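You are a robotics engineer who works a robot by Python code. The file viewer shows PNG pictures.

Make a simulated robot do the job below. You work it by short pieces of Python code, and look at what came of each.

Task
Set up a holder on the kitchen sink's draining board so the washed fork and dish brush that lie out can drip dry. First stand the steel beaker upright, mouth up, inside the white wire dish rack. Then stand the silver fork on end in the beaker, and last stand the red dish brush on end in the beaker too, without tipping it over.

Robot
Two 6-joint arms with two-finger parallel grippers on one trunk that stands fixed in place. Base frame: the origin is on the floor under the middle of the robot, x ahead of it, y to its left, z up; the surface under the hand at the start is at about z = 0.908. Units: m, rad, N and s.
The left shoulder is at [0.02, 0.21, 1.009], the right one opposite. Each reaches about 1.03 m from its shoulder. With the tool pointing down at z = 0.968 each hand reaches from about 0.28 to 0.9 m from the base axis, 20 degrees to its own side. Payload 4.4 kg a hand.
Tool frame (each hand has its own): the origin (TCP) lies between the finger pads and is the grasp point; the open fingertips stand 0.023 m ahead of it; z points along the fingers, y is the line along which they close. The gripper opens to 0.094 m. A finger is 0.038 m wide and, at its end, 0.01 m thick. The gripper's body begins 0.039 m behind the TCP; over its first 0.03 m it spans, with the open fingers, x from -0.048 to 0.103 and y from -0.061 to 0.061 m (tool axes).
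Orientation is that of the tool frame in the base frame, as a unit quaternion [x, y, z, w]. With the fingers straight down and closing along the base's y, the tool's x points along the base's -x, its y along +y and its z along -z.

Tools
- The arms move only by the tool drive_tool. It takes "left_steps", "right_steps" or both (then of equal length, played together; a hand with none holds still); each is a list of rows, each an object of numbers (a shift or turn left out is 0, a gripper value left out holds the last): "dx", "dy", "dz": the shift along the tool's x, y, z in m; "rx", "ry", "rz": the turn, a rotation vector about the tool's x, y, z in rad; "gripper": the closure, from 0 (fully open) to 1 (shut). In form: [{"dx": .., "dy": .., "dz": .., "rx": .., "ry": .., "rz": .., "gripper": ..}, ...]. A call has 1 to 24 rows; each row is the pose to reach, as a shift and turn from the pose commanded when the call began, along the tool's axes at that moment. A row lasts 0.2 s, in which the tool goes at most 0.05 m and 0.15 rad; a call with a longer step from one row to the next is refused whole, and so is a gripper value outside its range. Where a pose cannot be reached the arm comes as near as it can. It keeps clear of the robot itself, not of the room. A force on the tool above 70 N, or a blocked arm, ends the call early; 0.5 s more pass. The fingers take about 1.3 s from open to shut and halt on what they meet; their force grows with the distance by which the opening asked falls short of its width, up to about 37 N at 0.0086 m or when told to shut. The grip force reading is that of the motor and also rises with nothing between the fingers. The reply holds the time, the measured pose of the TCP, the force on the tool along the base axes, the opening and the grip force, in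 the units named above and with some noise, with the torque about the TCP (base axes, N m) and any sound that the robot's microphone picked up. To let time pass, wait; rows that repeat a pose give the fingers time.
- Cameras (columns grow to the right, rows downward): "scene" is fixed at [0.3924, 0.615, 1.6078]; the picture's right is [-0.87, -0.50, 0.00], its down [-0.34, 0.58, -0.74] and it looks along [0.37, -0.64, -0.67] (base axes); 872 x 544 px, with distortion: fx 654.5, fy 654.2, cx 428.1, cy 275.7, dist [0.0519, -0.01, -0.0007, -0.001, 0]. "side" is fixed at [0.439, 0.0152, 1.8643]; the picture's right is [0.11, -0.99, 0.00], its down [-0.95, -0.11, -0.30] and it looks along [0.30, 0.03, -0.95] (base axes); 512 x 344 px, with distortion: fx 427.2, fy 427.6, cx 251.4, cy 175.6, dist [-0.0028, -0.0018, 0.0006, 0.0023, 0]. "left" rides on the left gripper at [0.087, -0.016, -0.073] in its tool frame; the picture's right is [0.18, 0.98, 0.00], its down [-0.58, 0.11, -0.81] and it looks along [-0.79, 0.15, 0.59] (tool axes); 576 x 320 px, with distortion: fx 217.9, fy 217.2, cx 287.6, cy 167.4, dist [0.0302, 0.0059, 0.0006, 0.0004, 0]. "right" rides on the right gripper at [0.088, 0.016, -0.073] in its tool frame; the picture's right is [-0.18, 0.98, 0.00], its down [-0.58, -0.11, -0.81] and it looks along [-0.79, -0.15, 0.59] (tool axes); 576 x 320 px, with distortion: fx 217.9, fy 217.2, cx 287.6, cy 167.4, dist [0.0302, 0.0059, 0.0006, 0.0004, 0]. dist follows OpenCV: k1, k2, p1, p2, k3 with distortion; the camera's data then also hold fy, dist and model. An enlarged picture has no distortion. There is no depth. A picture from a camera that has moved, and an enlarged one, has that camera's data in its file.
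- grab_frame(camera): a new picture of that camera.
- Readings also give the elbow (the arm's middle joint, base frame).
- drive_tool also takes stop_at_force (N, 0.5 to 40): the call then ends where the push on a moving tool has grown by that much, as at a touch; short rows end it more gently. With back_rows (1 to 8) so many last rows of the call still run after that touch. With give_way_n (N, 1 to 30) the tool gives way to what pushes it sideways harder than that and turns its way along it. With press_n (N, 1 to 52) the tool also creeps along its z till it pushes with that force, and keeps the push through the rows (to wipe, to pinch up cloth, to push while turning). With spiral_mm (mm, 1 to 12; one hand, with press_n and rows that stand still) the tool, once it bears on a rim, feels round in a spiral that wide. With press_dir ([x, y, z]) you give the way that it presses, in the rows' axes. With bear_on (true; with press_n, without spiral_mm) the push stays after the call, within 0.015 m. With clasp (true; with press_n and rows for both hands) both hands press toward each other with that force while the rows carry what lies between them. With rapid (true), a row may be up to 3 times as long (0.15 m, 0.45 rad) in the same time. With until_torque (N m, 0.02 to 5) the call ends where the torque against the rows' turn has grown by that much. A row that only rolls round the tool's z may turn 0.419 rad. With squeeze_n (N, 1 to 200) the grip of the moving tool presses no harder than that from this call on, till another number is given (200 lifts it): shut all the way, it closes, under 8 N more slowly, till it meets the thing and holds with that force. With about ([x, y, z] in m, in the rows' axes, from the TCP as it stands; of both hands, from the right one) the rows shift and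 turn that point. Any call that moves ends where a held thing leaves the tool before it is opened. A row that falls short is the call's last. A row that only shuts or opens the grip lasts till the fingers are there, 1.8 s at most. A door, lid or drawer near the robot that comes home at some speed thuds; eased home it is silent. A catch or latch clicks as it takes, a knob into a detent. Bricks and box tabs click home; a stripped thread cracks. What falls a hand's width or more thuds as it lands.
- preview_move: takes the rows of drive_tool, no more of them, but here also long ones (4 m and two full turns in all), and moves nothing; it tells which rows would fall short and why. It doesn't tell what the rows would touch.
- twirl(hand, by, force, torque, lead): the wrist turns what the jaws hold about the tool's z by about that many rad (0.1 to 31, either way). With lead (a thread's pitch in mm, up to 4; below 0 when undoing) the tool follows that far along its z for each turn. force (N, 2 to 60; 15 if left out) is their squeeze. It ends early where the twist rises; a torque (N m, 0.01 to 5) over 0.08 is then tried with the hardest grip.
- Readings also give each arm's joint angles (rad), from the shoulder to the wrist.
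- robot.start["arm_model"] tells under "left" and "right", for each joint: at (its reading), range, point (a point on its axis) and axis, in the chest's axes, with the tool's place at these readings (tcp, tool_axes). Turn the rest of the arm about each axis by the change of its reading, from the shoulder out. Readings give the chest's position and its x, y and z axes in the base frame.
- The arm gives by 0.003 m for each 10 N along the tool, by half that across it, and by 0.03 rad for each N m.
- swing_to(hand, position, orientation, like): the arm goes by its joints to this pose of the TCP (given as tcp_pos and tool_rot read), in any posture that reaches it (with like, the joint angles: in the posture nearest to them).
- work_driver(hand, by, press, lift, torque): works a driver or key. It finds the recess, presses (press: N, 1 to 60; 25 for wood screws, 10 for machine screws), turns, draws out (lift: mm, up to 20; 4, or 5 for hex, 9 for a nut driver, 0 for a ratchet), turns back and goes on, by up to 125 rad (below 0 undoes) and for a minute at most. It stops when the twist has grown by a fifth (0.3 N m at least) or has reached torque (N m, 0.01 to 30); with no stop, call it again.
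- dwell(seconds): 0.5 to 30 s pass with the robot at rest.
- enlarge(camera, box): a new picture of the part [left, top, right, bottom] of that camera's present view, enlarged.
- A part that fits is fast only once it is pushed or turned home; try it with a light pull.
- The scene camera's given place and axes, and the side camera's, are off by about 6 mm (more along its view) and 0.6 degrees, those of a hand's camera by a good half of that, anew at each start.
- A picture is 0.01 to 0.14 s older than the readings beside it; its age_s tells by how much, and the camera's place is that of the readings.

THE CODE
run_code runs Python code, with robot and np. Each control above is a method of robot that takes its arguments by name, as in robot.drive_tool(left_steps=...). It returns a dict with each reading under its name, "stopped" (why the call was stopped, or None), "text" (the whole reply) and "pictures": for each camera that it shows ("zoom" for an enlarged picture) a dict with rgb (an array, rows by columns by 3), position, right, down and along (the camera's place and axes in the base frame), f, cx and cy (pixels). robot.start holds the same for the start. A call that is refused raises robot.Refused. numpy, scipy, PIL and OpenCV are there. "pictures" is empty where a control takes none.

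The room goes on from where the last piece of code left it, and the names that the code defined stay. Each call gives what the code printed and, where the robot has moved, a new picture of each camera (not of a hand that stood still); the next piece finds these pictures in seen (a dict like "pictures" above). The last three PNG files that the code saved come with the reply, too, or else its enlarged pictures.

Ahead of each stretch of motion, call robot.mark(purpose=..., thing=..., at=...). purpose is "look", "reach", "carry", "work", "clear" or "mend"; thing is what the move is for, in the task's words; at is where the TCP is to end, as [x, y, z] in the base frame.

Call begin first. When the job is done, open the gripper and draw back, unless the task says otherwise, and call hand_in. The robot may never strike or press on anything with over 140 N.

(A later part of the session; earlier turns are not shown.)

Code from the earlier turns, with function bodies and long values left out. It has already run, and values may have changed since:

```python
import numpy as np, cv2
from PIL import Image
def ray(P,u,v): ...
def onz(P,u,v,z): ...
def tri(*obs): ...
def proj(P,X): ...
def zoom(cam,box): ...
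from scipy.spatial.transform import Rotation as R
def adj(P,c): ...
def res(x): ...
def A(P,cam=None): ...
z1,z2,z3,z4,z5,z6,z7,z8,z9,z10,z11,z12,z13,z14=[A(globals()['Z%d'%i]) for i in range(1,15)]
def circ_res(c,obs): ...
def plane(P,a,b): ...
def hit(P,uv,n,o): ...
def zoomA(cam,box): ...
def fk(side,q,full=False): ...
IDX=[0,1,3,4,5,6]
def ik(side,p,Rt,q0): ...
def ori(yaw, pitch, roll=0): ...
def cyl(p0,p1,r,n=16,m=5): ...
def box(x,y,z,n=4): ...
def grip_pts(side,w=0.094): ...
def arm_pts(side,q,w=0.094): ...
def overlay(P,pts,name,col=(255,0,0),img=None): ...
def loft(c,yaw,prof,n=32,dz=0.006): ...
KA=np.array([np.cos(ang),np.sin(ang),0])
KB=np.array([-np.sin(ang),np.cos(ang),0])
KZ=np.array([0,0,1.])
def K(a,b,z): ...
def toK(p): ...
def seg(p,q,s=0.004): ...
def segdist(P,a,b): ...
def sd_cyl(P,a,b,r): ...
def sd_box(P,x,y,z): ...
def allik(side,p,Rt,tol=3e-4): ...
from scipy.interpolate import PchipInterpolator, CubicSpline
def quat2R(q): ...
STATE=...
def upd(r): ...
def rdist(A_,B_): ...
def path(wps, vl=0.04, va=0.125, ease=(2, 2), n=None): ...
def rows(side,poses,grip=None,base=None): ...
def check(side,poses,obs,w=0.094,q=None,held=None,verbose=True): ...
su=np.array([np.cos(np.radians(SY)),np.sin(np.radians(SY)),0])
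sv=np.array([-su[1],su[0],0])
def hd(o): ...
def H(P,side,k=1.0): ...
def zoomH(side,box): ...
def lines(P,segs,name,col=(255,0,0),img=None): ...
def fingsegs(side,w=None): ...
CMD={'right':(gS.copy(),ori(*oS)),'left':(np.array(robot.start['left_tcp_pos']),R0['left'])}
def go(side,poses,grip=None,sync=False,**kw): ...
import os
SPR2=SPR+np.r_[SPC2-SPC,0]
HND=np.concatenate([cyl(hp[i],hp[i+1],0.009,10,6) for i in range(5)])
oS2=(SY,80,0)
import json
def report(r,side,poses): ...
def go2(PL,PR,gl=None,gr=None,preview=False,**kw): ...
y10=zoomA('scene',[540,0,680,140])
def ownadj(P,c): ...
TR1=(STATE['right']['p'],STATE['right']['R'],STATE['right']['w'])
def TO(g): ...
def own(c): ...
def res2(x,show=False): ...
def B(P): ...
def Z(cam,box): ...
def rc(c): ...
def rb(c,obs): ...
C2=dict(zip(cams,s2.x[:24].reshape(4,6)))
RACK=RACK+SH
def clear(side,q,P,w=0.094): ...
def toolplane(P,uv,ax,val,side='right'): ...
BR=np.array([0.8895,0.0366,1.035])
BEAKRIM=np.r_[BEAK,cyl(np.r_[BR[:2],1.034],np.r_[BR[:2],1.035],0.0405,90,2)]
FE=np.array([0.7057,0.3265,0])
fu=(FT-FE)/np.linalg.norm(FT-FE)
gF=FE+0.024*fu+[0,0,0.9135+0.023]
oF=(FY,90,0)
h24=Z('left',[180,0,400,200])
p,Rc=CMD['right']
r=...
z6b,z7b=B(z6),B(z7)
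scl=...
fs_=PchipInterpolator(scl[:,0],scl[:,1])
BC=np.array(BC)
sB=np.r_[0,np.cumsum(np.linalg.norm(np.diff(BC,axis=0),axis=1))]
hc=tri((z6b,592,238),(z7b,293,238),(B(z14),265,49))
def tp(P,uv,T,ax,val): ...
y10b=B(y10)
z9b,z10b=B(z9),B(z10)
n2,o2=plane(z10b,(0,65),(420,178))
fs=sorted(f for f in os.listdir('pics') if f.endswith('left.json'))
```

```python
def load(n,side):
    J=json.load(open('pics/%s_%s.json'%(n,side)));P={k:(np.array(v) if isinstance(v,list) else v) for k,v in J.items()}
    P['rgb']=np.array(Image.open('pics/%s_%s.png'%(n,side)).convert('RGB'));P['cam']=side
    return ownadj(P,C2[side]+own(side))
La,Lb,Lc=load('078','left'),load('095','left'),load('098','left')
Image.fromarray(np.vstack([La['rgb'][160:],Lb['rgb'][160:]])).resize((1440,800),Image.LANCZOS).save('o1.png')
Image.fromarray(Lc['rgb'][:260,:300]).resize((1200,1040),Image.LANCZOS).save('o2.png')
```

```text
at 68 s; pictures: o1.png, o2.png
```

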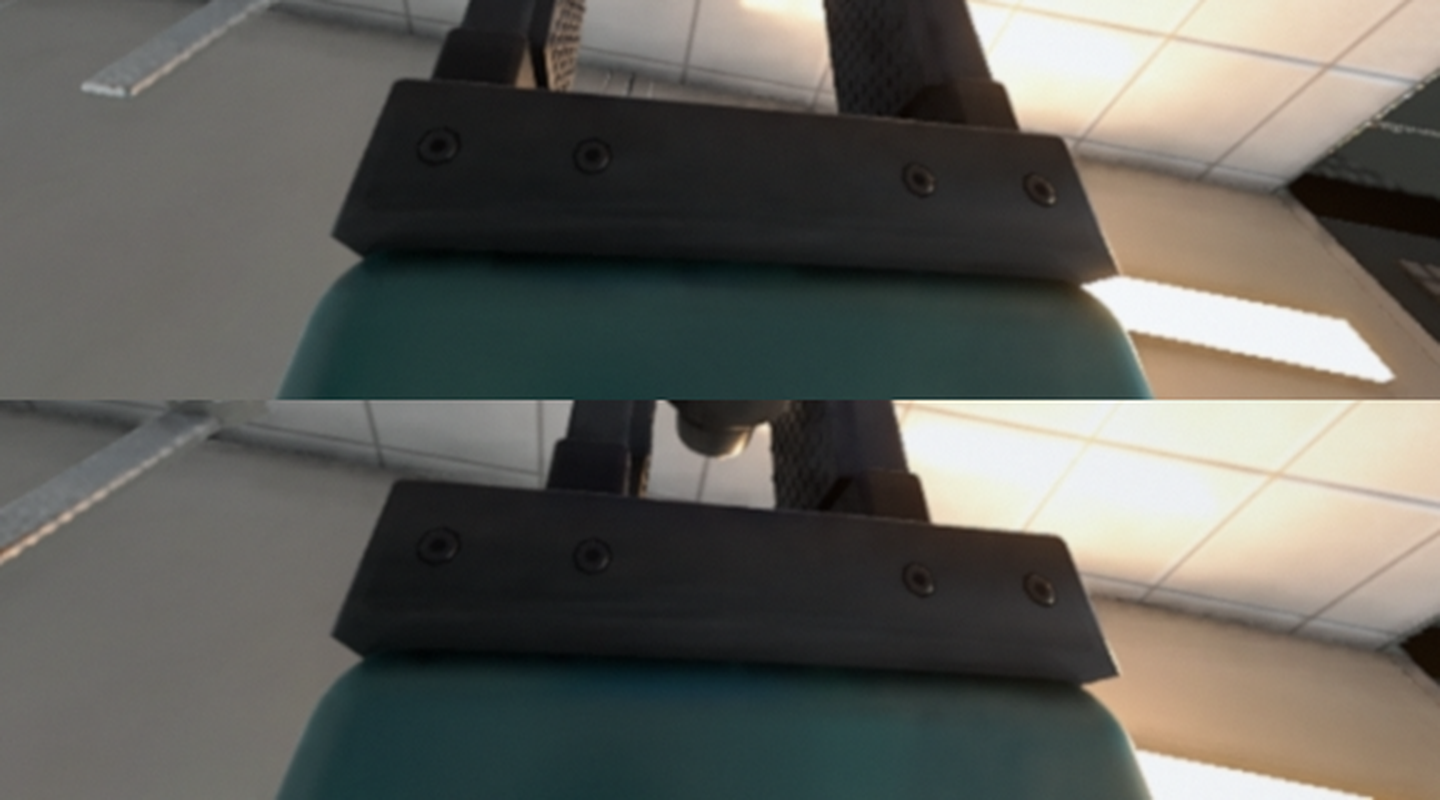

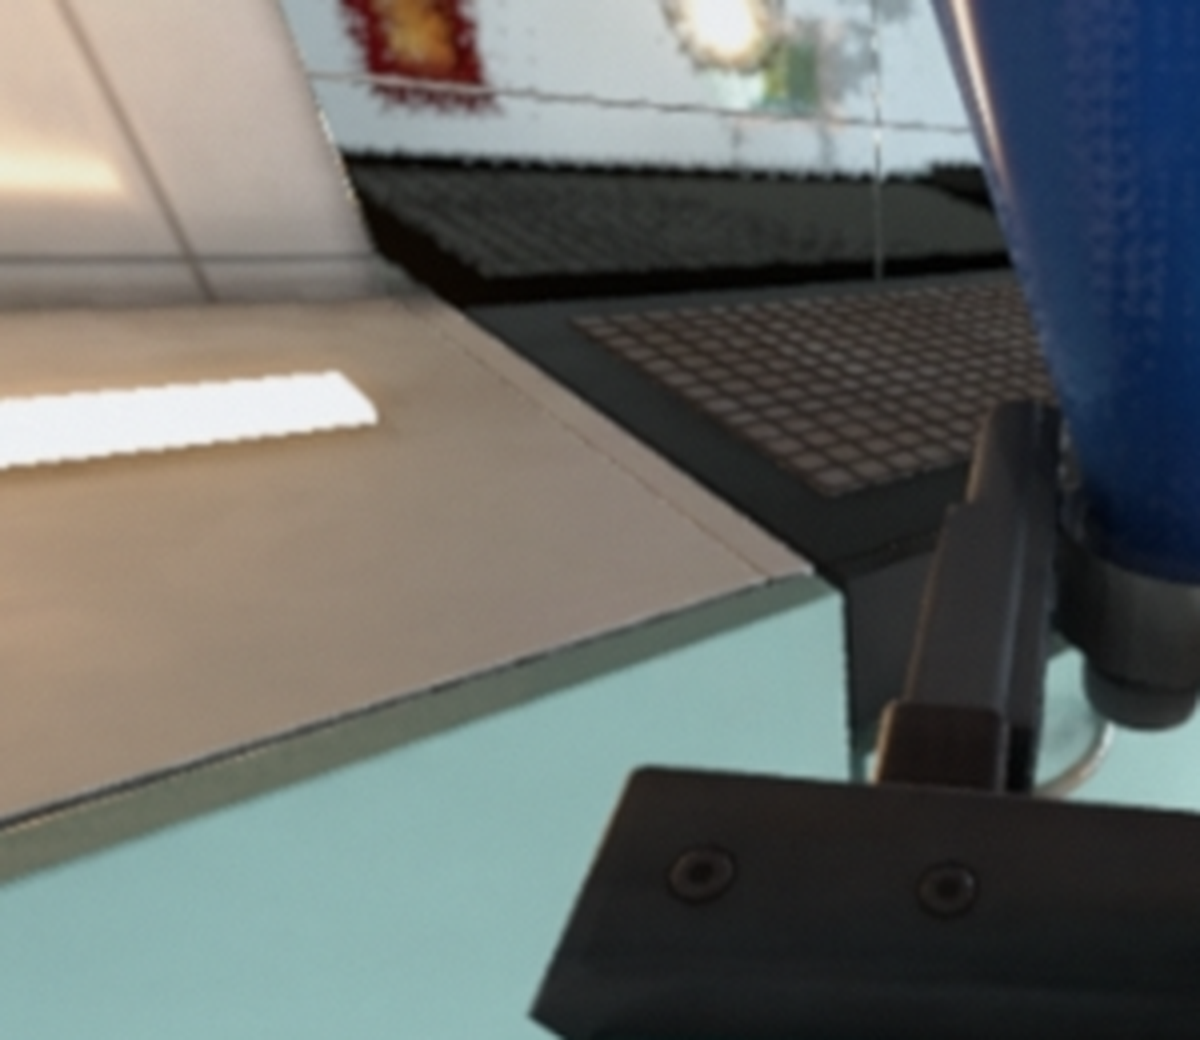

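```python
cc=tri((Lc,210.5,148),(z9b,250,185));print('door corner',toK(cc[0]),cc[1])
print('lamp',[np.round(toK(onz(Lc,*uv,1.355)),3) for uv in[(84,93),(94,105),(0,101),(0,116)]],'hood',[np.round(toK(onz(Lc,*uv,1.36)),3) for uv in[(212,146),(250,131)]])
CUP=np.array([K(0.781,b,z) for b in np.arange(-0.6,0.9,0.008) for z in np.arange(1.356,1.56,0.008)]+[K(a,b,1.356) for a in np.arange(.781,1.11,0.008) for b in np.arange(-0.6,0.9,0.008)])
CUP=np.r_[CUP,HND+[-0.003,-0.003,0.002]]
CUPN=CUP[(CUP@KB>-0.2)&(CUP@KB<0.62)&(CUP@KA<1.02)]
_c2=clear
CAMP=np.array([[0.116,-0.074],[0.098,-0.104],[0.099,-0.058],[0.08,-0.108]])
def camtop(p,Rt,side):
    s=1 if side=='right' else -1
    return max((p+Rt@np.array([x,s*0.016+dy,z]))[2] for x,z in CAMP for dy in(-0.015,0.015))
SPRH=SPR2+[-0.001,-0.001,0.005];MUG=loft((0.659,-0.0828),0,[(0.906,.0415,.0415),(0.976,.0415,.0415)],dz=0.005)
print('fork, left')
for yaw in(-65,-55,-45):
  for pitch in(8,13):
    o=(yaw,pitch,180);Rt=ori(*o);p=np.r_[BR[:2],1.092]+(0.036+0.055*np.tan(np.radians(pitch))-0.0205)*hd(o)
    p2=np.r_[BR[:2],1.042]-Rt@np.array([-0.171,0,0.014])
    q,e=ik('left',p,Rt,[-0.1,1.0,0,1.0,1.3,0.7,1.4]);q2,e2=ik('left',p2,Rt,q)
    print(yaw,pitch,np.round(q[IDX],2),round(e,4),np.round(q2[IDX],2),round(e2,4),clear('left',q2,CUPN,0.02),round(camtop(p2,Rt,'left'),3))
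for side,yaws in(('right',(-15,0,15,30,40)),('left',(-65,-50))):
 print('brush',side)
 for yaw in yaws:
  for pitch in(20,27):
    o=(yaw,pitch,180);Rt=ori(*o);e_=np.array([-0.16,0,0.02])
    p=np.r_[BR[:2],0.924]-0.012*hd(o)-Rt@e_;p2=np.r_[BR[:2],1.045]-Rt@e_
    for q0 in([-0.3,1.0,0,1.2,1.5,0.5,1.3],[-0.3,1.0,0,1.2,-1.9,0.6,-1.2]):
        q,e=ik(side,p,Rt,q0);q2,e2=ik(side,p2,Rt,q)
        if e<1e-3 and q[5]>0:print(yaw,pitch,np.round(q[IDX],2),np.round(q2[IDX],2),round(e2,4),'cup',clear(side,q2,CUPN,0.02),'rack',clear(side,q,RACK,.04),'beak',clear(side,q,BEAKRIM,.04)[0],'spray',min(clear(side,q,SPRH,.04),clear(side,q2,SPRH,.04)))
```

```text
door corner [0.784  0.4628 1.359 ] [0.0003, 0.0003]
lamp [array([1.014, 0.4  , 1.355]), array([0.965, 0.396, 1.355]), array([1.011, 0.319, 1.355]), array([0.965, 0.312, 1.355])] hood [array([0.789, 0.469, 1.36 ]), array([0.793, 0.543, 1.36 ])]
fork, left
-65 8 [-0.13  1.15  0.54  1.1   0.97  1.58] 0.0 [-0.18  1.1   0.33  0.95  1.06  1.87] 0.0 (-0.002, 'block') 1.338
-65 13 [-0.15  1.16  0.5   0.97  0.97  1.69] 0.0 [-0.21  1.23  0.06  0.79  1.16  2.06] 0.0024 (-0.014, 'block') 1.341
-55 8 [-0.14  1.07  0.72  1.18  0.75  1.49] 0.0 [-0.2   0.99  0.6   0.98  0.79  1.79] 0.0 (0.006, 'block') 1.338
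-55 13 [-0.16  1.08  0.68  1.02  0.74  1.64] 0.0 [-0.23  1.04  0.48  0.79  0.83  1.96] 0.0 (-0.007, 'block') 1.341
-45 8 [-0.15  1.02  0.83  1.3   0.54  1.38] 0.0 [-0.22  0.92  0.75  0.99  0.55  1.76] 0.0 (0.01, 'block') 1.338
-45 13 [-0.18  1.03  0.8   1.08  0.52  1.61] 0.0 [-0.26  0.97  0.66  0.75  0.58  2.  ] 0.0 (-0.001, 'block') 1.341
brush right
-15 20 [-0.37  1.11  1.12 -1.94  0.77 -1.21] [-0.44  1.11  0.84 -1.61  0.77 -1.63] 0.0 cup (0.02, 'cam') rack (0.017, 'block') beak 0.019 spray (0.113, 'fore1')
-15 27 [-0.38  1.17  0.96 -1.65  0.73 -1.48] [-0.45  1.29  0.38 -1.2   0.87 -2.1 ] 0.0044 cup (0.02, 'wrist') rack (0.025, 'block') beak 0.019 spray (0.113, 'fore1')
0 20 [-0.31  1.06  1.19 -2.2   0.51 -1.1 ] [-0.4   1.03  0.97 -1.67  0.49 -1.64] 0.0 cup (0.02, 'cam') rack (0.015, 'block') beak 0.019 spray (0.079, 'block')
0 27 [-0.34  1.11  1.06 -1.77  0.47 -1.5 ] [-0.44  1.18  0.6  -1.1   0.62 -2.23] 0.0 cup (0.016, 'wrist') rack (0.025, 'block') beak 0.019 spray (0.093, 'fore1')
15 20 [-0.24  1.03  1.15 -2.63  0.22 -0.82] [-0.36  0.99  1.01 -1.61  0.22 -1.8 ] 0.0 cup (0.02, 'cam') rack (0.022, 'block') beak 0.019 spray (0.025, 'block')
15 27 [-0.3   1.09  1.08 -1.85  0.2  -1.56] [-0.43  1.16  0.57 -0.69  0.5  -2.72] 0.0 cup (0.02, 'cam') rack (0.027, 'block') beak 0.019 spray (0.065, 'block')
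30 20 [-0.36  1.05  0.96  0.21  0.07  2.58] [-0.41  1.04  0.73 -0.1   0.3   2.91] 0.0 cup (0.02, 'cam') rack (0.062, 'wrist') beak 0.019 spray (0.038, 'wrist')
30 27 [-0.37  1.12  0.85 -0.17  0.22  2.96] [-0.42  1.26  0.22 -0.12  0.71  2.92] 0.0019 cup (0.021, 'cam') rack (0.065, 'fing') beak 0.019 spray (0.063, 'wrist')
40 20 [-0.32  1.07  0.81  0.68  0.33  2.04] [-0.39  1.09  0.54  0.3   0.53  2.48] 0.0 cup (0.02, 'cam') rack (0.06, 'wrist') beak 0.019 spray (0.04, 'wrist')
40 27 [-0.35  1.15  0.67  0.3   0.44  2.42] [-0.4   1.26  0.17  0.11  0.8   2.66] 0.0092 cup (0.022, 'block') rack (0.063, 'fing') beak 0.019 spray (0.058, 'wrist')
brush left
-65 20 [-0.17  1.16  0.49  0.82  0.98  1.79] [-0.24  1.23  0.08  0.66  1.18  2.11] 0.0118 cup (-0.017, 'fore') rack (0.058, 'body') beak 0.019 spray (0.171, 'body')
-65 27 [-0.21  1.26  0.29  0.62  1.07  1.98] [-0.28  1.23  0.1   0.53  1.18  2.17] 0.0265 cup (-0.02, 'fore') rack (0.067, 'fing') beak 0.019 spray (0.153, 'body')
-50 20 [-0.19  1.05  0.75  0.83  0.62  1.81] [-0.27  1.07  0.45  0.56  0.8   2.17] 0.0 cup (-0.01, 'block') rack (0.062, 'wrist') beak 0.019 spray (0.171, 'body')
-50 27 [-0.24  1.12  0.62  0.56  0.69  2.07] [-0.3   1.23  0.13  0.35  0.99  2.38] 0.0086 cup (-0.018, 'block') rack (0.071, 'fing') beak 0.019 spray (0.163, 'body')
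at 68 s; pictures: none, as the robot has not moved
```

```python
for n,uv in dict(endL=(276,81),endR=(316,87),wideL=(270,108),wideR=(313,112),neck=(256,279),midL=(261,190),midR=(290,190)).items():print(n,onz(h24,*uv,0.917))
p0=CMD['right'][0]
wR3=np.array([0.585,-0.115,1.14]);oW3=(55,88,0)
PRf=path([(p0,oS2),(p0-0.04*su+[0,0,0.005],oS2),(p0-0.078*su+0.008*sv+[0,0,0.006],(48,81,0)),(np.array([0.595,-0.205,1.148]),(50,84,0)),(wR3,oW3)],vl=0.026,ease=(2,2));print(len(PRf))
check('right',PRf[1:],{'spray':SPRH[SPRH[:,2]<1.17],'cup':CUPN,'mug':MUG},0.06)
```

```text
endL [0.7081 0.3185 0.917 ]
endR [0.7073 0.3342 0.917 ]
wideL [0.7193 0.318  0.917 ]
wideR [0.7175 0.3357 0.917 ]
neck [0.8439 0.3287 0.917 ]
midL [0.7635 0.3206 0.917 ]
midR [0.7606 0.3351 0.917 ]
11
0 [ 0.686 -0.2    1.145] [-0.25  0.56  1.38 -0.26  1.15 -0.51] err 0.0000 dq 0.06
1 [ 0.668 -0.218  1.146] [-0.23  0.51  1.45 -0.27  1.13 -0.52] err 0.0000 dq 0.07
2 [ 0.648 -0.233  1.147] [-0.22  0.46  1.52 -0.28  1.12 -0.52] err 0.0000 dq 0.07
3 [ 0.623 -0.227  1.148] [-0.24  0.42  1.6  -0.29  1.11 -0.49] err 0.0000 dq 0.08
4 [ 0.601 -0.214  1.148] [-0.27  0.39  1.66 -0.3   1.11 -0.46] err 0.0000 dq 0.07
5 [ 0.591 -0.191  1.148] [-0.32  0.39  1.69 -0.32  1.12 -0.43] err 0.0000 dq 0.04
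6 [ 0.587 -0.166  1.146] [-0.36  0.41  1.69 -0.32  1.13 -0.41] err 0.0000 dq 0.04
7 [ 0.586 -0.14   1.143] [-0.4   0.43  1.69 -0.33  1.14 -0.39] err 0.0000 dq 0.04
8 [ 0.585 -0.123  1.141] [-0.43  0.45  1.68 -0.33  1.15 -0.37] err 0.0000 dq 0.03
9 [ 0.585 -0.115  1.14 ] [-0.44  0.45  1.68 -0.33  1.15 -0.37] err 0.0000 dq 0.01
{'spray': (0.012, 'body', 0), 'cup': (0.034, 'wrist', 0), 'mug': (0.142, 'fing', 9)}
at 68 s; pictures: none, as the robot has not moved
```

```python
robot.mark(purpose='reach',thing='silver fork',at=[float(x) for x in gF])
gF=FE+0.0265*fu+[0,0,0.9135+0.023]
offL=STATE['left']['p']-CMD['left'][0];offL[2]=0
PLe=path([(CMD['left'][0],oF),(gF-offL+[0,0,0.008],oF)],vl=0.012,ease=(1,2))
PLe2=[CMD['left']]*(len(PRf)-len(PLe))+PLe
r=go2(PLe2,PRf,0.63,[0.35]*5+[0.55]*(len(PRf)-5))
p,Rc=CMD['left']
r=go('left',[(p+[0,0,-0.002*i],Rc) for i in range(1,9)],stop_at_force=2.5)
h27=Z('left',[200,30,390,200])
```

```text
stopped None t 70.3
left pos [0.7329 0.3269 0.9441] err [ 0.0016  0.0008 -0.0004] rot err [ 0.     -0.002   0.0014] F [ 0.6 -0.4 -0.5] T [0.02, 0.01, 0.02] w 0.0349 gf 0.1 q [ 0.01   0.81   1.347 -0.414  1.019  0.232]
right pos [ 0.5848 -0.1134  1.1376] err [-0.0002  0.0016 -0.0024] rot err [ 0.0022  0.     -0.004 ] F [ 0.5  0.1 -0.3] T [-0.01, -0.02, 0.03] w 0.0424 gf 0.0 q [-0.44   0.452  1.686 -0.326  1.145 -0.361]
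stopped stopped in row 5 (left hand): the force on the tool changed by as much as was asked; the commanded pose now lies on the row's line, as far along as the tool got | t 71.8 pos [0.7331 0.3267 0.9385] err [0.0018 0.0006 0.01  ] rot err [ 0.     -0.002   0.0014] F [ 0.1 -0.4 -0.2] T [0.0, 0.02, -0.03] w 0.0349 gf 0.1 q [ 0.014  0.815  1.353 -0.417  1.011  0.234]
  > stopped in row 5 (left hand): the force on the tool changed by as much as was asked; the commanded pose now lies on the row's line, as far along as the tool got
at 72 s; pictures: scene, right, left, side, 151_zoom.png
```

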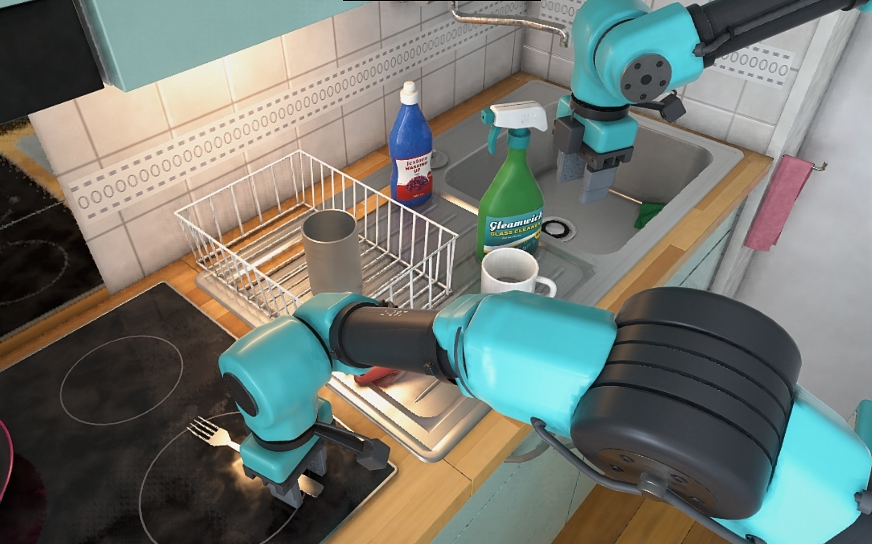

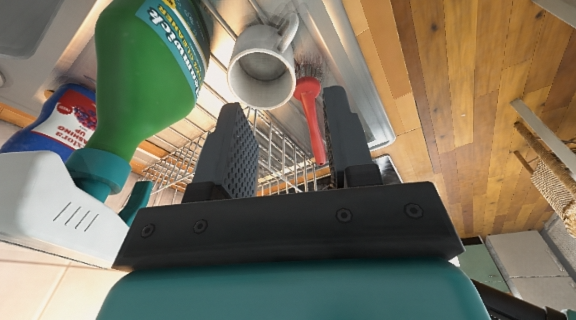

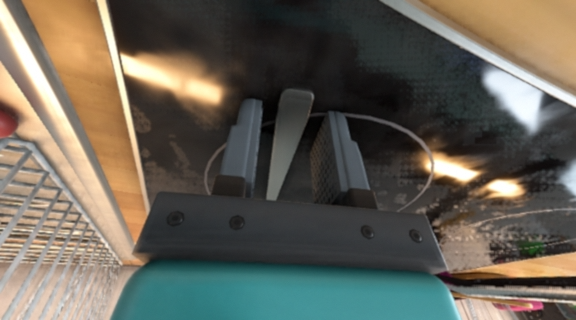

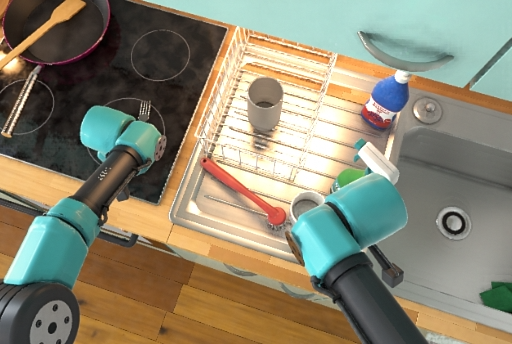

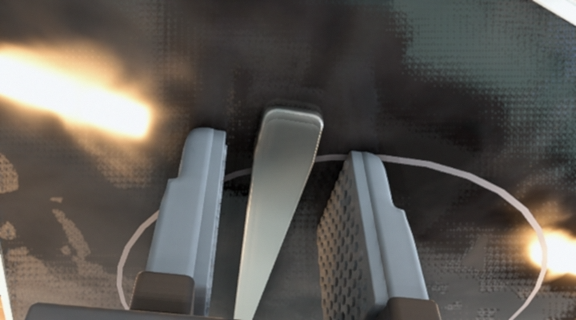

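```python
p,Rc=CMD['left']
r=go('left',[(p+[0,0,-0.0003],Rc)],1.0)
fork_grasp=(STATE['left']['p'].copy(),STATE['left']['R'].copy())
if 0.012<STATE['left']['w']<0.02:
    robot.mark(purpose='carry',thing='silver fork',at=[0.9,0.016,1.092])
    p=CMD['left'][0]
    r=go('left',path([(p,oF),(p+[0,0,0.035],oF)],vl=0.015,ease=(2,0)))
h28=Z('left',[200,30,390,200]);y15=Z('scene',[160,360,400,520]);y16=Z('side',[90,70,200,190])
```

```text
stopped None | t 72.7 pos [0.7331 0.3267 0.9385] err [0.     0.     0.0003] rot err [0. 0. 0.] F [-0.2  0.1  0.3] T [-0.03, 0.0, 0.0] w 0.0138 gf 37.0 q [ 0.014  0.815  1.353 -0.417  1.011  0.234]
stopped None | t 73.8 pos [0.7312 0.3265 0.9729] err [-0.0019 -0.0002 -0.0003] rot err [-0.      0.     -0.0006] F [ 0.7  0.5 -0.5] T [-0.01, 0.11, -0.02] w 0.0138 gf 37.1 q [-0.005  0.782  1.325 -0.401  1.073  0.222]
at 74 s; pictures: scene, left, side, 155_zoom.png, 156_zoom.png, 157_zoom.png
```

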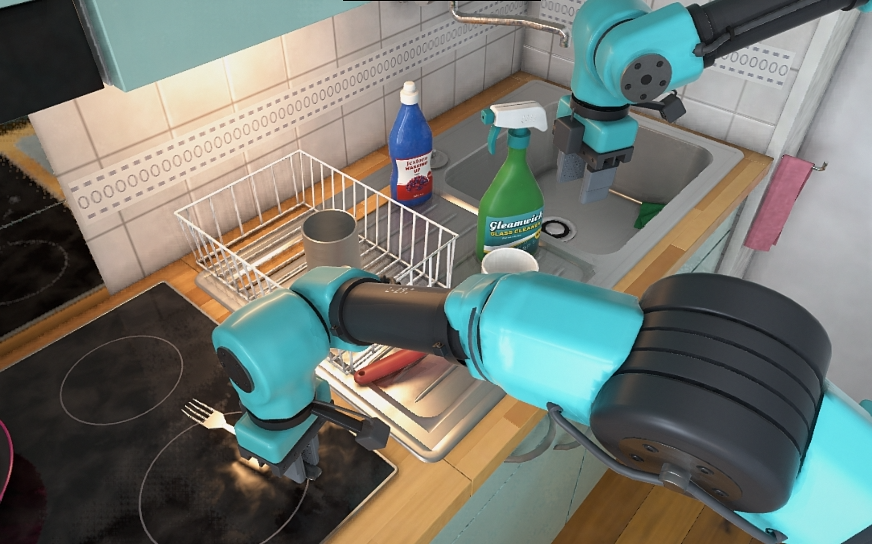

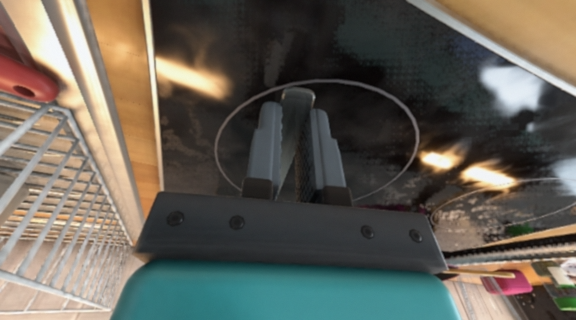

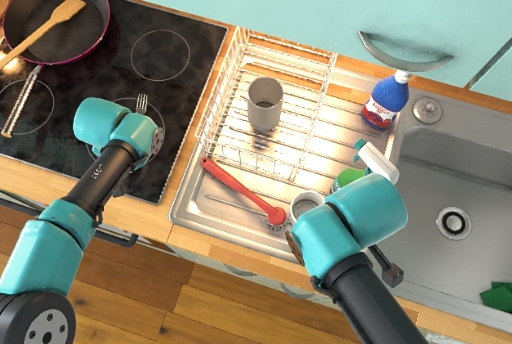

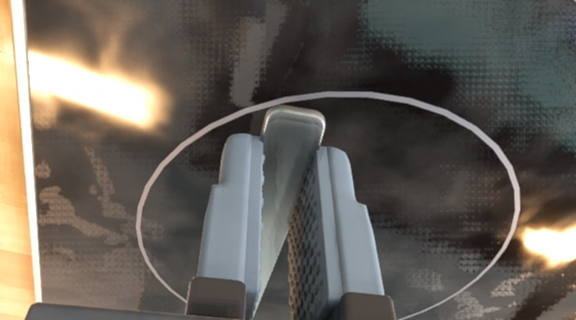

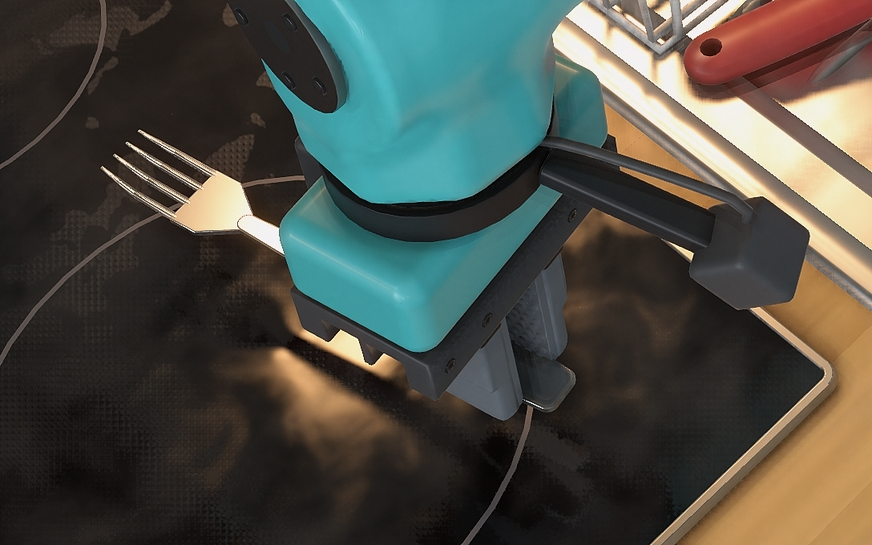

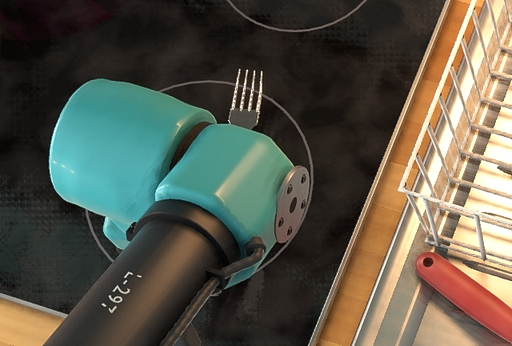

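```python
s=STATE['left']
t1=tri((y15,139,130),(y16,262,70));t2=tri((y15,101,167),(y16,238,69));print(t1,t2)
T1,T2=[s['R'].T@(t[0]-s['p']) for t in(t1,t2)];print('tips in tool',T1,T2)
TIP=(T1+T2)/2
FORK=np.r_[seg(np.array([0.027,0.008,0.0215]),np.array([-0.111,0.004,0.0215])),seg(np.array([0.027,-0.008,0.0215]),np.array([-0.111,-0.004,0.0215])),
           seg(np.array([-0.125,0.011,0.0215]),np.array([-0.15,0.011,0.0215])),seg(np.array([-0.125,-0.011,0.0215]),np.array([-0.15,-0.011,0.0215])),seg(np.array([-0.15,0.011,0.0215]),T2),seg(np.array([-0.15,-0.011,0.0215]),T1)]
def poses_from(fun,vl=0.04,va=0.125,ease=(2,2),n=None,M=240):
    u=np.linspace(0,1,M);Y=[fun(x) for x in u]
    c=np.r_[0,np.cumsum([max(np.linalg.norm(Y[i+1][0]-Y[i][0])/vl,rdist(Y[i][1],Y[i+1][1])/va,1e-9) for i in range(M-1)])]
    N=n or int(np.ceil(c[-1]+(ease[0]+ease[1])/2));w=np.ones(N)
    for i in range(min(ease[0],N)):w[i]=min(w[i],(i+1)/(ease[0]+1))
    for i in range(min(ease[1],N)):w[N-1-i]=min(w[N-1-i],(i+1)/(ease[1]+1))
    return [fun(x) for x in np.interp(np.cumsum(w)/w.sum()*c[-1],c,u)]
oE=(-60,-12,180);RE=ori(*oE)
tipE=np.r_[BR[:2],1.055]-0.002*hd(oE);pE=tipE-RE@TIP
qE,e=ik('left',pE,RE,[-0.15,0.95,0,0.8,1.6,0.9,1.2]);print(pE,qE,e,camtop(pE,RE,'left'))
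Ra=CMD['left'][1];pa=CMD['left'][0];rv=R.from_matrix(Ra.T@RE).as_rotvec();print('turn',np.degrees(np.linalg.norm(rv)),rv)
fp=PchipInterpolator([0,0.2,0.5,0.8,1],[pa,pa+[0.008,-0.015,0.10],np.array([0.78,0.23,1.165]),np.array([0.83,0.125,1.213]),pE])
fr=PchipInterpolator([0,0.12,0.5,1],[0,0.04,0.45,1])
PF=poses_from(lambda u:(fp(u),Ra@R.from_rotvec(rv*fr(u)).as_matrix()),va=0.135);print(len(PF))
RIGHTP=np.concatenate(list(arm_pts('right',STATE['right']['q'],0.04).values()))
qs=check('left',PF,{'rack':RACK,'cup':CUPN,'beak':BEAKRIM,'right':RIGHTP},0.014,held=FORK)
print(np.round([p+Rt@TIP for p,Rt in PF],3))
```

```text
(array([0.9006, 0.3187, 0.9557]), [0.0003, 0.0003]) (array([0.8987, 0.3382, 0.9574]), [0.0001, 0.0001])
tips in tool [-0.1692 -0.0105  0.0172] [-0.1677  0.009   0.0155]
[0.8623 0.0821 1.2164] [-0.0504  0.9152  0.      0.8077  1.5549  0.9998  1.278 ] 3.9641812815894957e-13 1.3144727040042623
turn 142.77571747308846 [ 1.7612  1.0363 -1.4262]
22
0 [0.733 0.326 0.986] [-0.01  0.78  1.3  -0.38  1.11  0.21] err 0.0000 dq 0.03
1 [0.735 0.324 1.012] [-0.02  0.77  1.24 -0.34  1.18  0.21] err 0.0000 dq 0.07
2 [0.738 0.318 1.05 ] [-0.03  0.77  1.12 -0.26  1.32  0.21] err 0.0000 dq 0.14
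3 [0.742 0.31  1.078] [-0.03  0.8   0.98 -0.15  1.47  0.24] err 0.0000 dq 0.15
4 [0.746 0.301 1.096] [-0.03  0.83  0.84 -0.05  1.59  0.3 ] err 0.0000 dq 0.13
5 [0.751 0.291 1.112] [-0.03  0.88  0.71  0.06  1.7   0.38] err 0.0000 dq 0.13
6 [0.757 0.278 1.125] [-0.02  0.92  0.58  0.17  1.8   0.48] err 0.0000 dq 0.13
7 [0.763 0.266 1.138] [-0.02  0.97  0.44  0.28  1.88  0.6 ] err 0.0000 dq 0.13
8 [0.77  0.252 1.149] [-0.01  1.03  0.31  0.41  1.95  0.73] err 0.0000 dq 0.14
9 [0.776 0.238 1.159] [-0.    1.09  0.14  0.54  2.01  0.9 ] err 0.0000 dq 0.17
10 [0.783 0.223 1.17 ] [-0.    1.12  0.08  0.65  1.99  1.03] err 0.0008 dq 0.14
11 [0.791 0.206 1.18 ] [-0.    1.13  0.07  0.75  1.94  1.15] err 0.0001 dq 0.12
12 [0.799 0.188 1.19 ] [-0.    1.07  0.22  0.82  1.81  1.19] err 0.0000 dq 0.15
13 [0.807 0.169 1.199] [-0.01  1.03  0.31  0.9   1.7   1.24] err 0.0000 dq 0.11
14 [0.816 0.152 1.206] [-0.02  1.    0.4   0.98  1.59  1.28] err 0.0000 dq 0.11
15 [0.824 0.136 1.211] [-0.02  0.98  0.48  1.05  1.48  1.31] err 0.0000 dq 0.11
16 [0.832 0.122 1.213] [-0.03  0.96  0.56  1.14  1.37  1.32] err 0.0000 dq 0.11
17 [0.839 0.111 1.215] [-0.03  0.94  0.63  1.23  1.27  1.32] err 0.0000 dq 0.10
18 [0.847 0.1   1.216] [-0.04  0.93  0.7   1.33  1.17  1.32] err 0.0000 dq 0.10
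19 [0.855 0.09  1.216] [-0.04  0.92  0.76  1.44  1.08  1.3 ] err 0.0000 dq 0.11
20 [0.86  0.085 1.216] [-0.05  0.92  0.79  1.51  1.03  1.29] err 0.0000 dq 0.08
21 [0.862 0.082 1.216] [-0.05  0.92  0.81  1.55  1.    1.28] err 0.0000 dq 0.04
{'rack': (0.091, 'body', 0), 'cup': (-0.03, 'fore', 9), 'beak': (0.134, 'body', 21), 'right': (0.228, 'elbow', 9), 'held-rack': (0.033, '', 15), 'held-cup': (0.109, '', 19), 'held-beak': (0.016, '', 18), 'held-right': (0.267, '', 16)}
[[0.902 0.329 0.969]
 [0.903 0.33  0.992]
 [0.905 0.331 1.024]
 [0.906 0.333 1.041]
 [0.906 0.332 1.049]
 [0.906 0.328 1.053]
 [0.905 0.321 1.054]
 [0.904 0.312 1.055]
 [0.902 0.3   1.055]
 [0.899 0.286 1.054]
 [0.897 0.27  1.053]
 [0.895 0.25  1.054]
 [0.893 0.227 1.054]
 [0.891 0.202 1.055]
 [0.889 0.176 1.056]
 [0.888 0.151 1.055]
 [0.887 0.128 1.053]
 [0.886 0.105 1.052]
 [0.886 0.082 1.052]
 [0.887 0.06  1.053]
 [0.888 0.045 1.054]
 [0.888 0.038 1.055]]
at 74 s; pictures: none, as the robot has not moved
```

```python
qa=STATE['left']['q']
fq=PchipInterpolator([0,0.12,0.5,1],[0,0.04,0.45,1])
E0=fk('left',qa)[1].T@Ra
def Rj(u):
    k=float(fq(u));q=qa+(qE-qa)*k;q[5]-=0.12*np.sin(np.pi*k)
    return fk('left',q)[1]@R.from_rotvec(R.from_matrix(E0).as_rotvec()*(1-k)).as_matrix()
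fp=PchipInterpolator([0,0.2,0.5,0.8,1],[pa,pa+[0.005,-0.015,0.095],np.array([0.775,0.225,1.15]),np.array([0.83,0.125,1.203]),pE])
PF=poses_from(lambda u:(fp(u),Rj(u)),va=0.135);print(len(PF))
qs=check('left',PF,{'rack':RACK,'cup':CUPN,'beak':BEAKRIM,'right':RIGHTP},0.014,held=FORK)
print(np.round([p+Rt@TIP for p,Rt in PF],3))
```

```text
23
0 [0.733 0.326 0.986] [-0.01  0.77  1.3  -0.39  1.1   0.22] err 0.0000 dq 0.02
1 [0.734 0.324 1.012] [-0.02  0.75  1.27 -0.35  1.14  0.23] err 0.0000 dq 0.04
2 [0.736 0.317 1.05 ] [-0.03  0.73  1.2  -0.27  1.2   0.26] err 0.0000 dq 0.08
3 [0.739 0.31  1.072] [-0.04  0.71  1.16 -0.18  1.22  0.32] err 0.0000 dq 0.09
4 [0.742 0.302 1.088] [-0.04  0.7   1.13 -0.09  1.22  0.39] err 0.0000 dq 0.09
5 [0.746 0.291 1.1  ] [-0.04  0.7   1.1  -0.01  1.22  0.46] err 0.0000 dq 0.08
6 [0.751 0.28  1.111] [-0.04  0.69  1.08  0.07  1.2   0.53] err 0.0000 dq 0.08
7 [0.756 0.267 1.121] [-0.04  0.69  1.06  0.16  1.18  0.6 ] err 0.0000 dq 0.08
8 [0.762 0.254 1.13 ] [-0.04  0.69  1.05  0.24  1.16  0.68] err 0.0000 dq 0.08
9 [0.768 0.24  1.14 ] [-0.04  0.69  1.03  0.32  1.14  0.75] err 0.0000 dq 0.08
10 [0.774 0.226 1.149] [-0.05  0.69  1.02  0.41  1.11  0.82] err 0.0000 dq 0.08
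11 [0.781 0.212 1.159] [-0.05  0.7   1.01  0.49  1.09  0.89] err 0.0000 dq 0.09
12 [0.79  0.196 1.168] [-0.05  0.71  0.99  0.58  1.06  0.96] err 0.0000 dq 0.09
13 [0.798 0.179 1.178] [-0.06  0.72  0.97  0.67  1.04  1.02] err 0.0000 dq 0.09
14 [0.807 0.163 1.186] [-0.06  0.74  0.94  0.76  1.02  1.08] err 0.0000 dq 0.09
15 [0.816 0.147 1.194] [-0.07  0.76  0.92  0.86  1.    1.13] err 0.0000 dq 0.10
16 [0.825 0.133 1.2  ] [-0.07  0.78  0.9   0.97  0.98  1.17] err 0.0000 dq 0.10
17 [0.833 0.121 1.204] [-0.07  0.8   0.88  1.08  0.97  1.2 ] err 0.0000 dq 0.11
18 [0.84  0.11  1.209] [-0.06  0.83  0.87  1.19  0.97  1.23] err 0.0000 dq 0.12
19 [0.848 0.1   1.212] [-0.06  0.85  0.85  1.31  0.97  1.25] err 0.0000 dq 0.12
20 [0.855 0.09  1.215] [-0.05  0.88  0.83  1.43  0.98  1.26] err 0.0000 dq 0.12
21 [0.86  0.085 1.216] [-0.05  0.9   0.81  1.51  0.99  1.27] err 0.0000 dq 0.08
22 [0.862 0.082 1.216] [-0.05  0.92  0.81  1.55  1.    1.28] err 0.0000 dq 0.04
{'rack': (0.091, 'body', 0), 'cup': (0.019, 'fore', 15), 'beak': (0.134, 'body', 22), 'right': (0.232, 'elbow', 22), 'held-rack': (0.025, '', 17), 'held-cup': (0.109, '', 21), 'held-beak': (0.015, '', 20), 'held-right': (0.269, '', 17)}
[[0.902 0.33  0.97 ]
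 [0.902 0.333 0.997]
 [0.904 0.338 1.036]
 [0.903 0.347 1.059]
 [0.902 0.353 1.072]
 [0.901 0.356 1.08 ]
 [0.899 0.357 1.084]
 [0.897 0.355 1.086]
 [0.894 0.35  1.085]
 [0.89  0.342 1.082]
 [0.887 0.331 1.078]
 [0.884 0.316 1.074]
 [0.883 0.296 1.069]
 [0.882 0.273 1.064]
 [0.882 0.247 1.059]
 [0.882 0.218 1.055]
 [0.883 0.189 1.051]
 [0.883 0.159 1.048]
 [0.884 0.129 1.046]
 [0.886 0.098 1.047]
 [0.887 0.068 1.05 ]
 [0.888 0.048 1.053]
 [0.889 0.038 1.055]]
at 74 s; pictures: none, as the robot has not moved
```

```python
oE=(-60,-18,180);RE=ori(*oE)
tipE=np.r_[BR[:2],1.056]-0.002*hd(oE);pE=tipE-RE@TIP
qE,e=ik('left',pE,RE,qE)
fp=PchipInterpolator([0,0.2,0.5,0.8,1],[pa,pa+[-0.003,-0.012,0.09],np.array([0.748,0.235,1.14]),np.array([0.805,0.14,1.196]),pE])
PF=poses_from(lambda u:(fp(u),Rj(u)),va=0.135);print(len(PF))
qs=check('left',PF,{'rack':RACK,'cup':CUPN,'beak':BEAKRIM,'right':RIGHTP},0.014,held=FORK,verbose=False)
print(np.round([p+Rt@TIP for p,Rt in PF],3)[12:])
# descent: tip path and pitch
def forkpose(along,z,pitch,yaw=-60,lat=0):
    o=(yaw,pitch,180);Rt=ori(*o);return (np.r_[BR[:2],z]+along*hd(o)+lat*np.cross(KZ,hd(o))-Rt@TIP,Rt)
fd=PchipInterpolator([0,0.3,0.7,1],[[-0.002,1.056,-18],[0.004,1.015,-8],[0.006,0.965,4],[0.006,0.934,9]])
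PD=poses_from(lambda u:forkpose(*fd(u)),vl=0.022,va=0.08,ease=(1,2));print(len(PD))
qd=check('left',PD,{'rack':RACK,'cup':CUPN,'beak':BEAKRIM},0.014,q=qs[-1],held=FORK)
print(robot.preview_move(left_steps=rows('left',PF[1::2]+[PF[-1]]+PD[1::2]+[PD[-1]],None,CMD['left']))['text'])
```

```text
23
{'rack': (0.092, 'body', 0), 'cup': (0.049, 'block', 16), 'beak': (0.131, 'body', 22), 'right': (0.24, 'cam', 13), 'held-rack': (0.018, '', 17), 'held-cup': (0.113, '', 21), 'held-beak': (0.014, '', 20), 'held-right': (0.264, '', 16)}
[[0.855 0.297 1.052]
 [0.854 0.274 1.049]
 [0.855 0.247 1.045]
 [0.857 0.219 1.043]
 [0.86  0.189 1.041]
 [0.863 0.159 1.039]
 [0.868 0.129 1.04 ]
 [0.874 0.098 1.043]
 [0.881 0.068 1.049]
 [0.886 0.048 1.053]
 [0.889 0.038 1.056]]
8
0 [0.858 0.09  1.204] [-0.02  0.92  0.85  1.65  1.05  1.18] err 0.0000 dq 0.04
1 [0.866 0.076 1.19 ] [-0.05  0.94  0.82  1.56  1.    1.24] err 0.0000 dq 0.09
2 [0.873 0.063 1.175] [-0.07  0.97  0.78  1.47  0.96  1.31] err 0.0000 dq 0.10
3 [0.88  0.051 1.159] [-0.09  0.99  0.75  1.36  0.92  1.38] err 0.0000 dq 0.10
4 [0.887 0.039 1.142] [-0.11  1.02  0.71  1.26  0.89  1.46] err 0.0000 dq 0.10
5 [0.893 0.03  1.123] [-0.12  1.05  0.68  1.17  0.87  1.52] err 0.0000 dq 0.08
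6 [0.896 0.024 1.11 ] [-0.13  1.07  0.66  1.13  0.86  1.55] err 0.0000 dq 0.05
7 [0.897 0.022 1.103] [-0.13  1.08  0.66  1.11  0.86  1.56] err 0.0000 dq 0.02
{'rack': (0.056, 'wrist', 7), 'cup': (0.065, 'cam', 0), 'beak': (0.029, 'body', 7), 'held-rack': (0.097, '', 7), 'held-cup': (0.12, '', 0), 'held-beak': (0.012, '', 7)}
every row is in reach
at 74 s; pictures: scene, side
```

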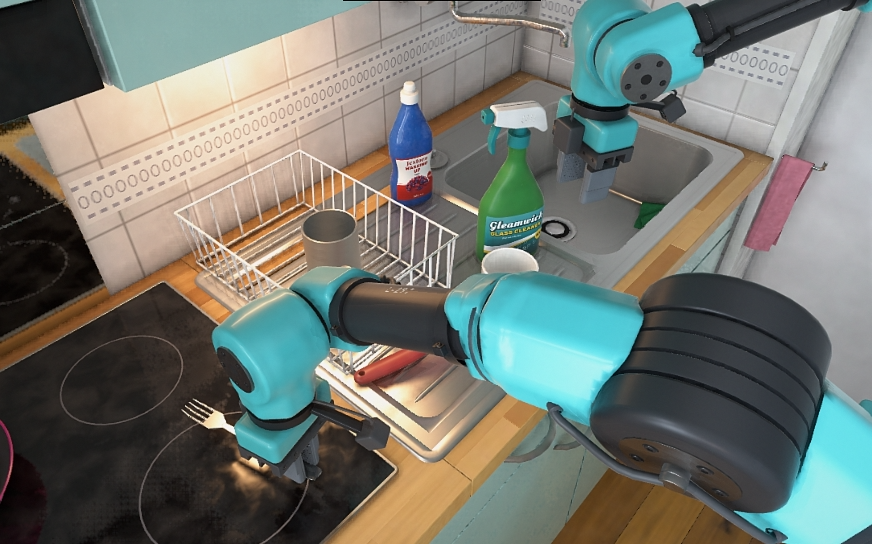

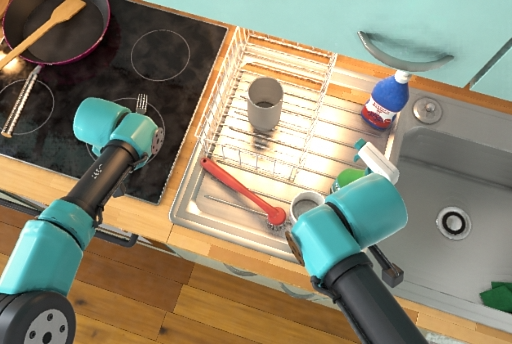

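```python
fp=PchipInterpolator([0,0.2,0.5,0.8,1],[pa,pa+[-0.003,-0.012,0.095],np.array([0.748,0.235,1.152]),np.array([0.805,0.14,1.209]),pE])
PF=poses_from(lambda u:(fp(u),Rj(u)),va=0.135);print(len(PF))
qs=check('left',PF,{'rack':RACK,'cup':CUPN,'beak':BEAKRIM},0.014,held=FORK,verbose=False)
r=go('left',PF)
y17=Z('scene',[250,90,430,320]);y18=Z('side',[200,50,320,160]);h29=Z('left',[180,40,400,200])
```

```text
23
{'rack': (0.092, 'body', 0), 'cup': (0.037, 'fore', 15), 'beak': (0.131, 'body', 22), 'held-rack': (0.029, '', 17), 'held-cup': (0.113, '', 20), 'held-beak': (0.016, '', 20)}
stopped None | t 78.7 pos [0.8524 0.0967 1.2097] err [-0.0016  0.0002 -0.0015] rot err [-0.0006  0.003   0.0003] F [ 0.1 -0.4  0.2] T [0.05, 0.01, 0.04] w 0.0138 gf 37.5 q [-0.014  0.908  0.878  1.696  1.075  1.154]
at 79 s; pictures: scene, left, side, 162_zoom.png, 163_zoom.png, 164_zoom.png
```

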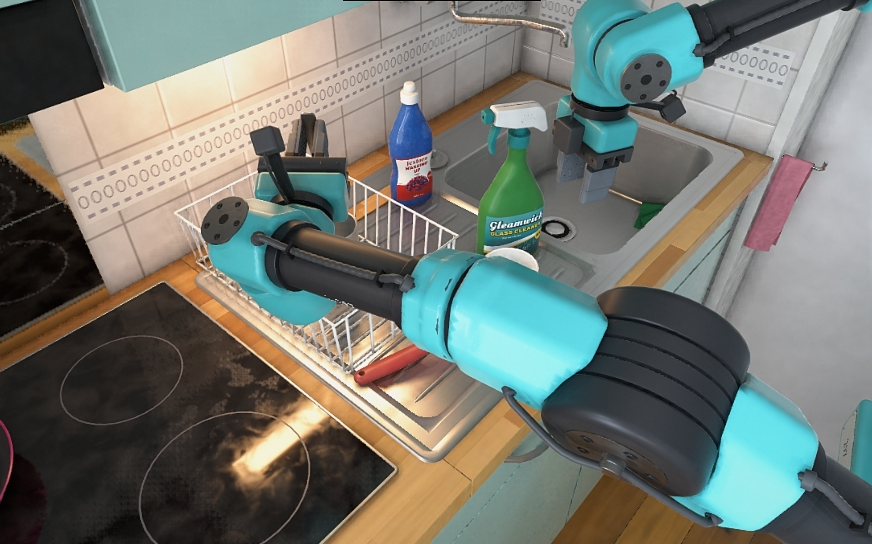

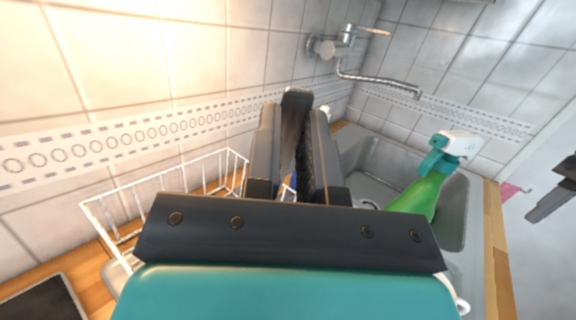

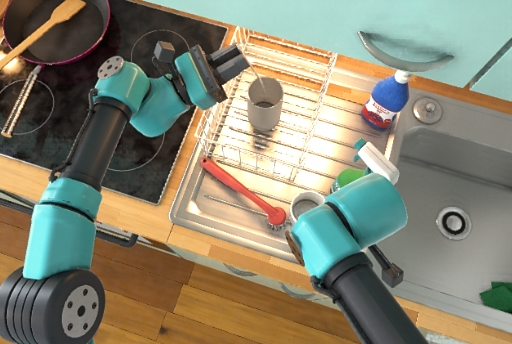

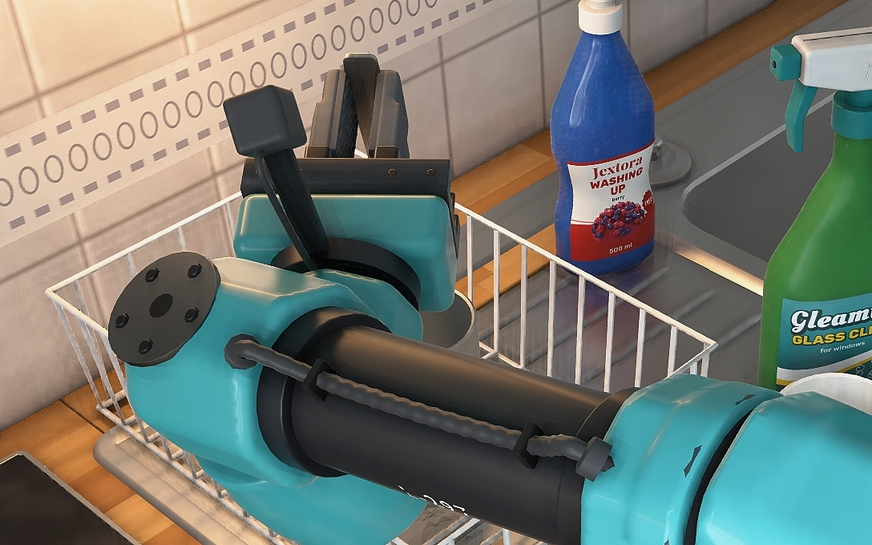

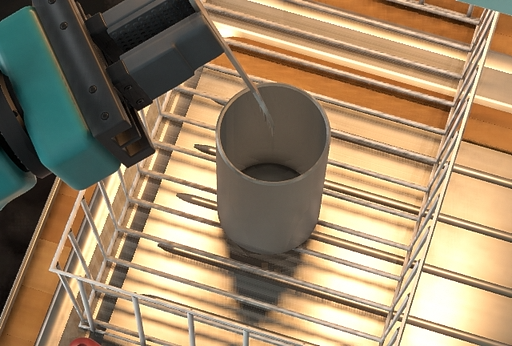

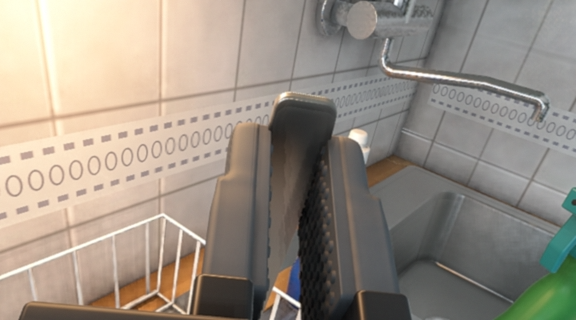

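```python
s=STATE['left']
overlay(y18,np.r_[(FORK@s['R'].T+s['p'])[::2],cyl(np.r_[BR[:2],0.918],np.r_[BR[:2],1.035],0.0405,48,2)],'o1.png')
Image.open('o1.png').crop((130,0,400,280)).resize((945,980),Image.LANCZOS).save('o1.png')
print(proj(y18,s['p']+s['R']@TIP),onz(y18,273,135,1.035),onz(y18,216,135,1.035),onz(y18,330,135,1.035))
```

```text
[[270.1416 126.6559]] [0.8909 0.0364 1.035 ] [0.8868 0.0757 1.035 ] [ 0.8951 -0.0028  1.035 ]
at 79 s; pictures: o1.png
```

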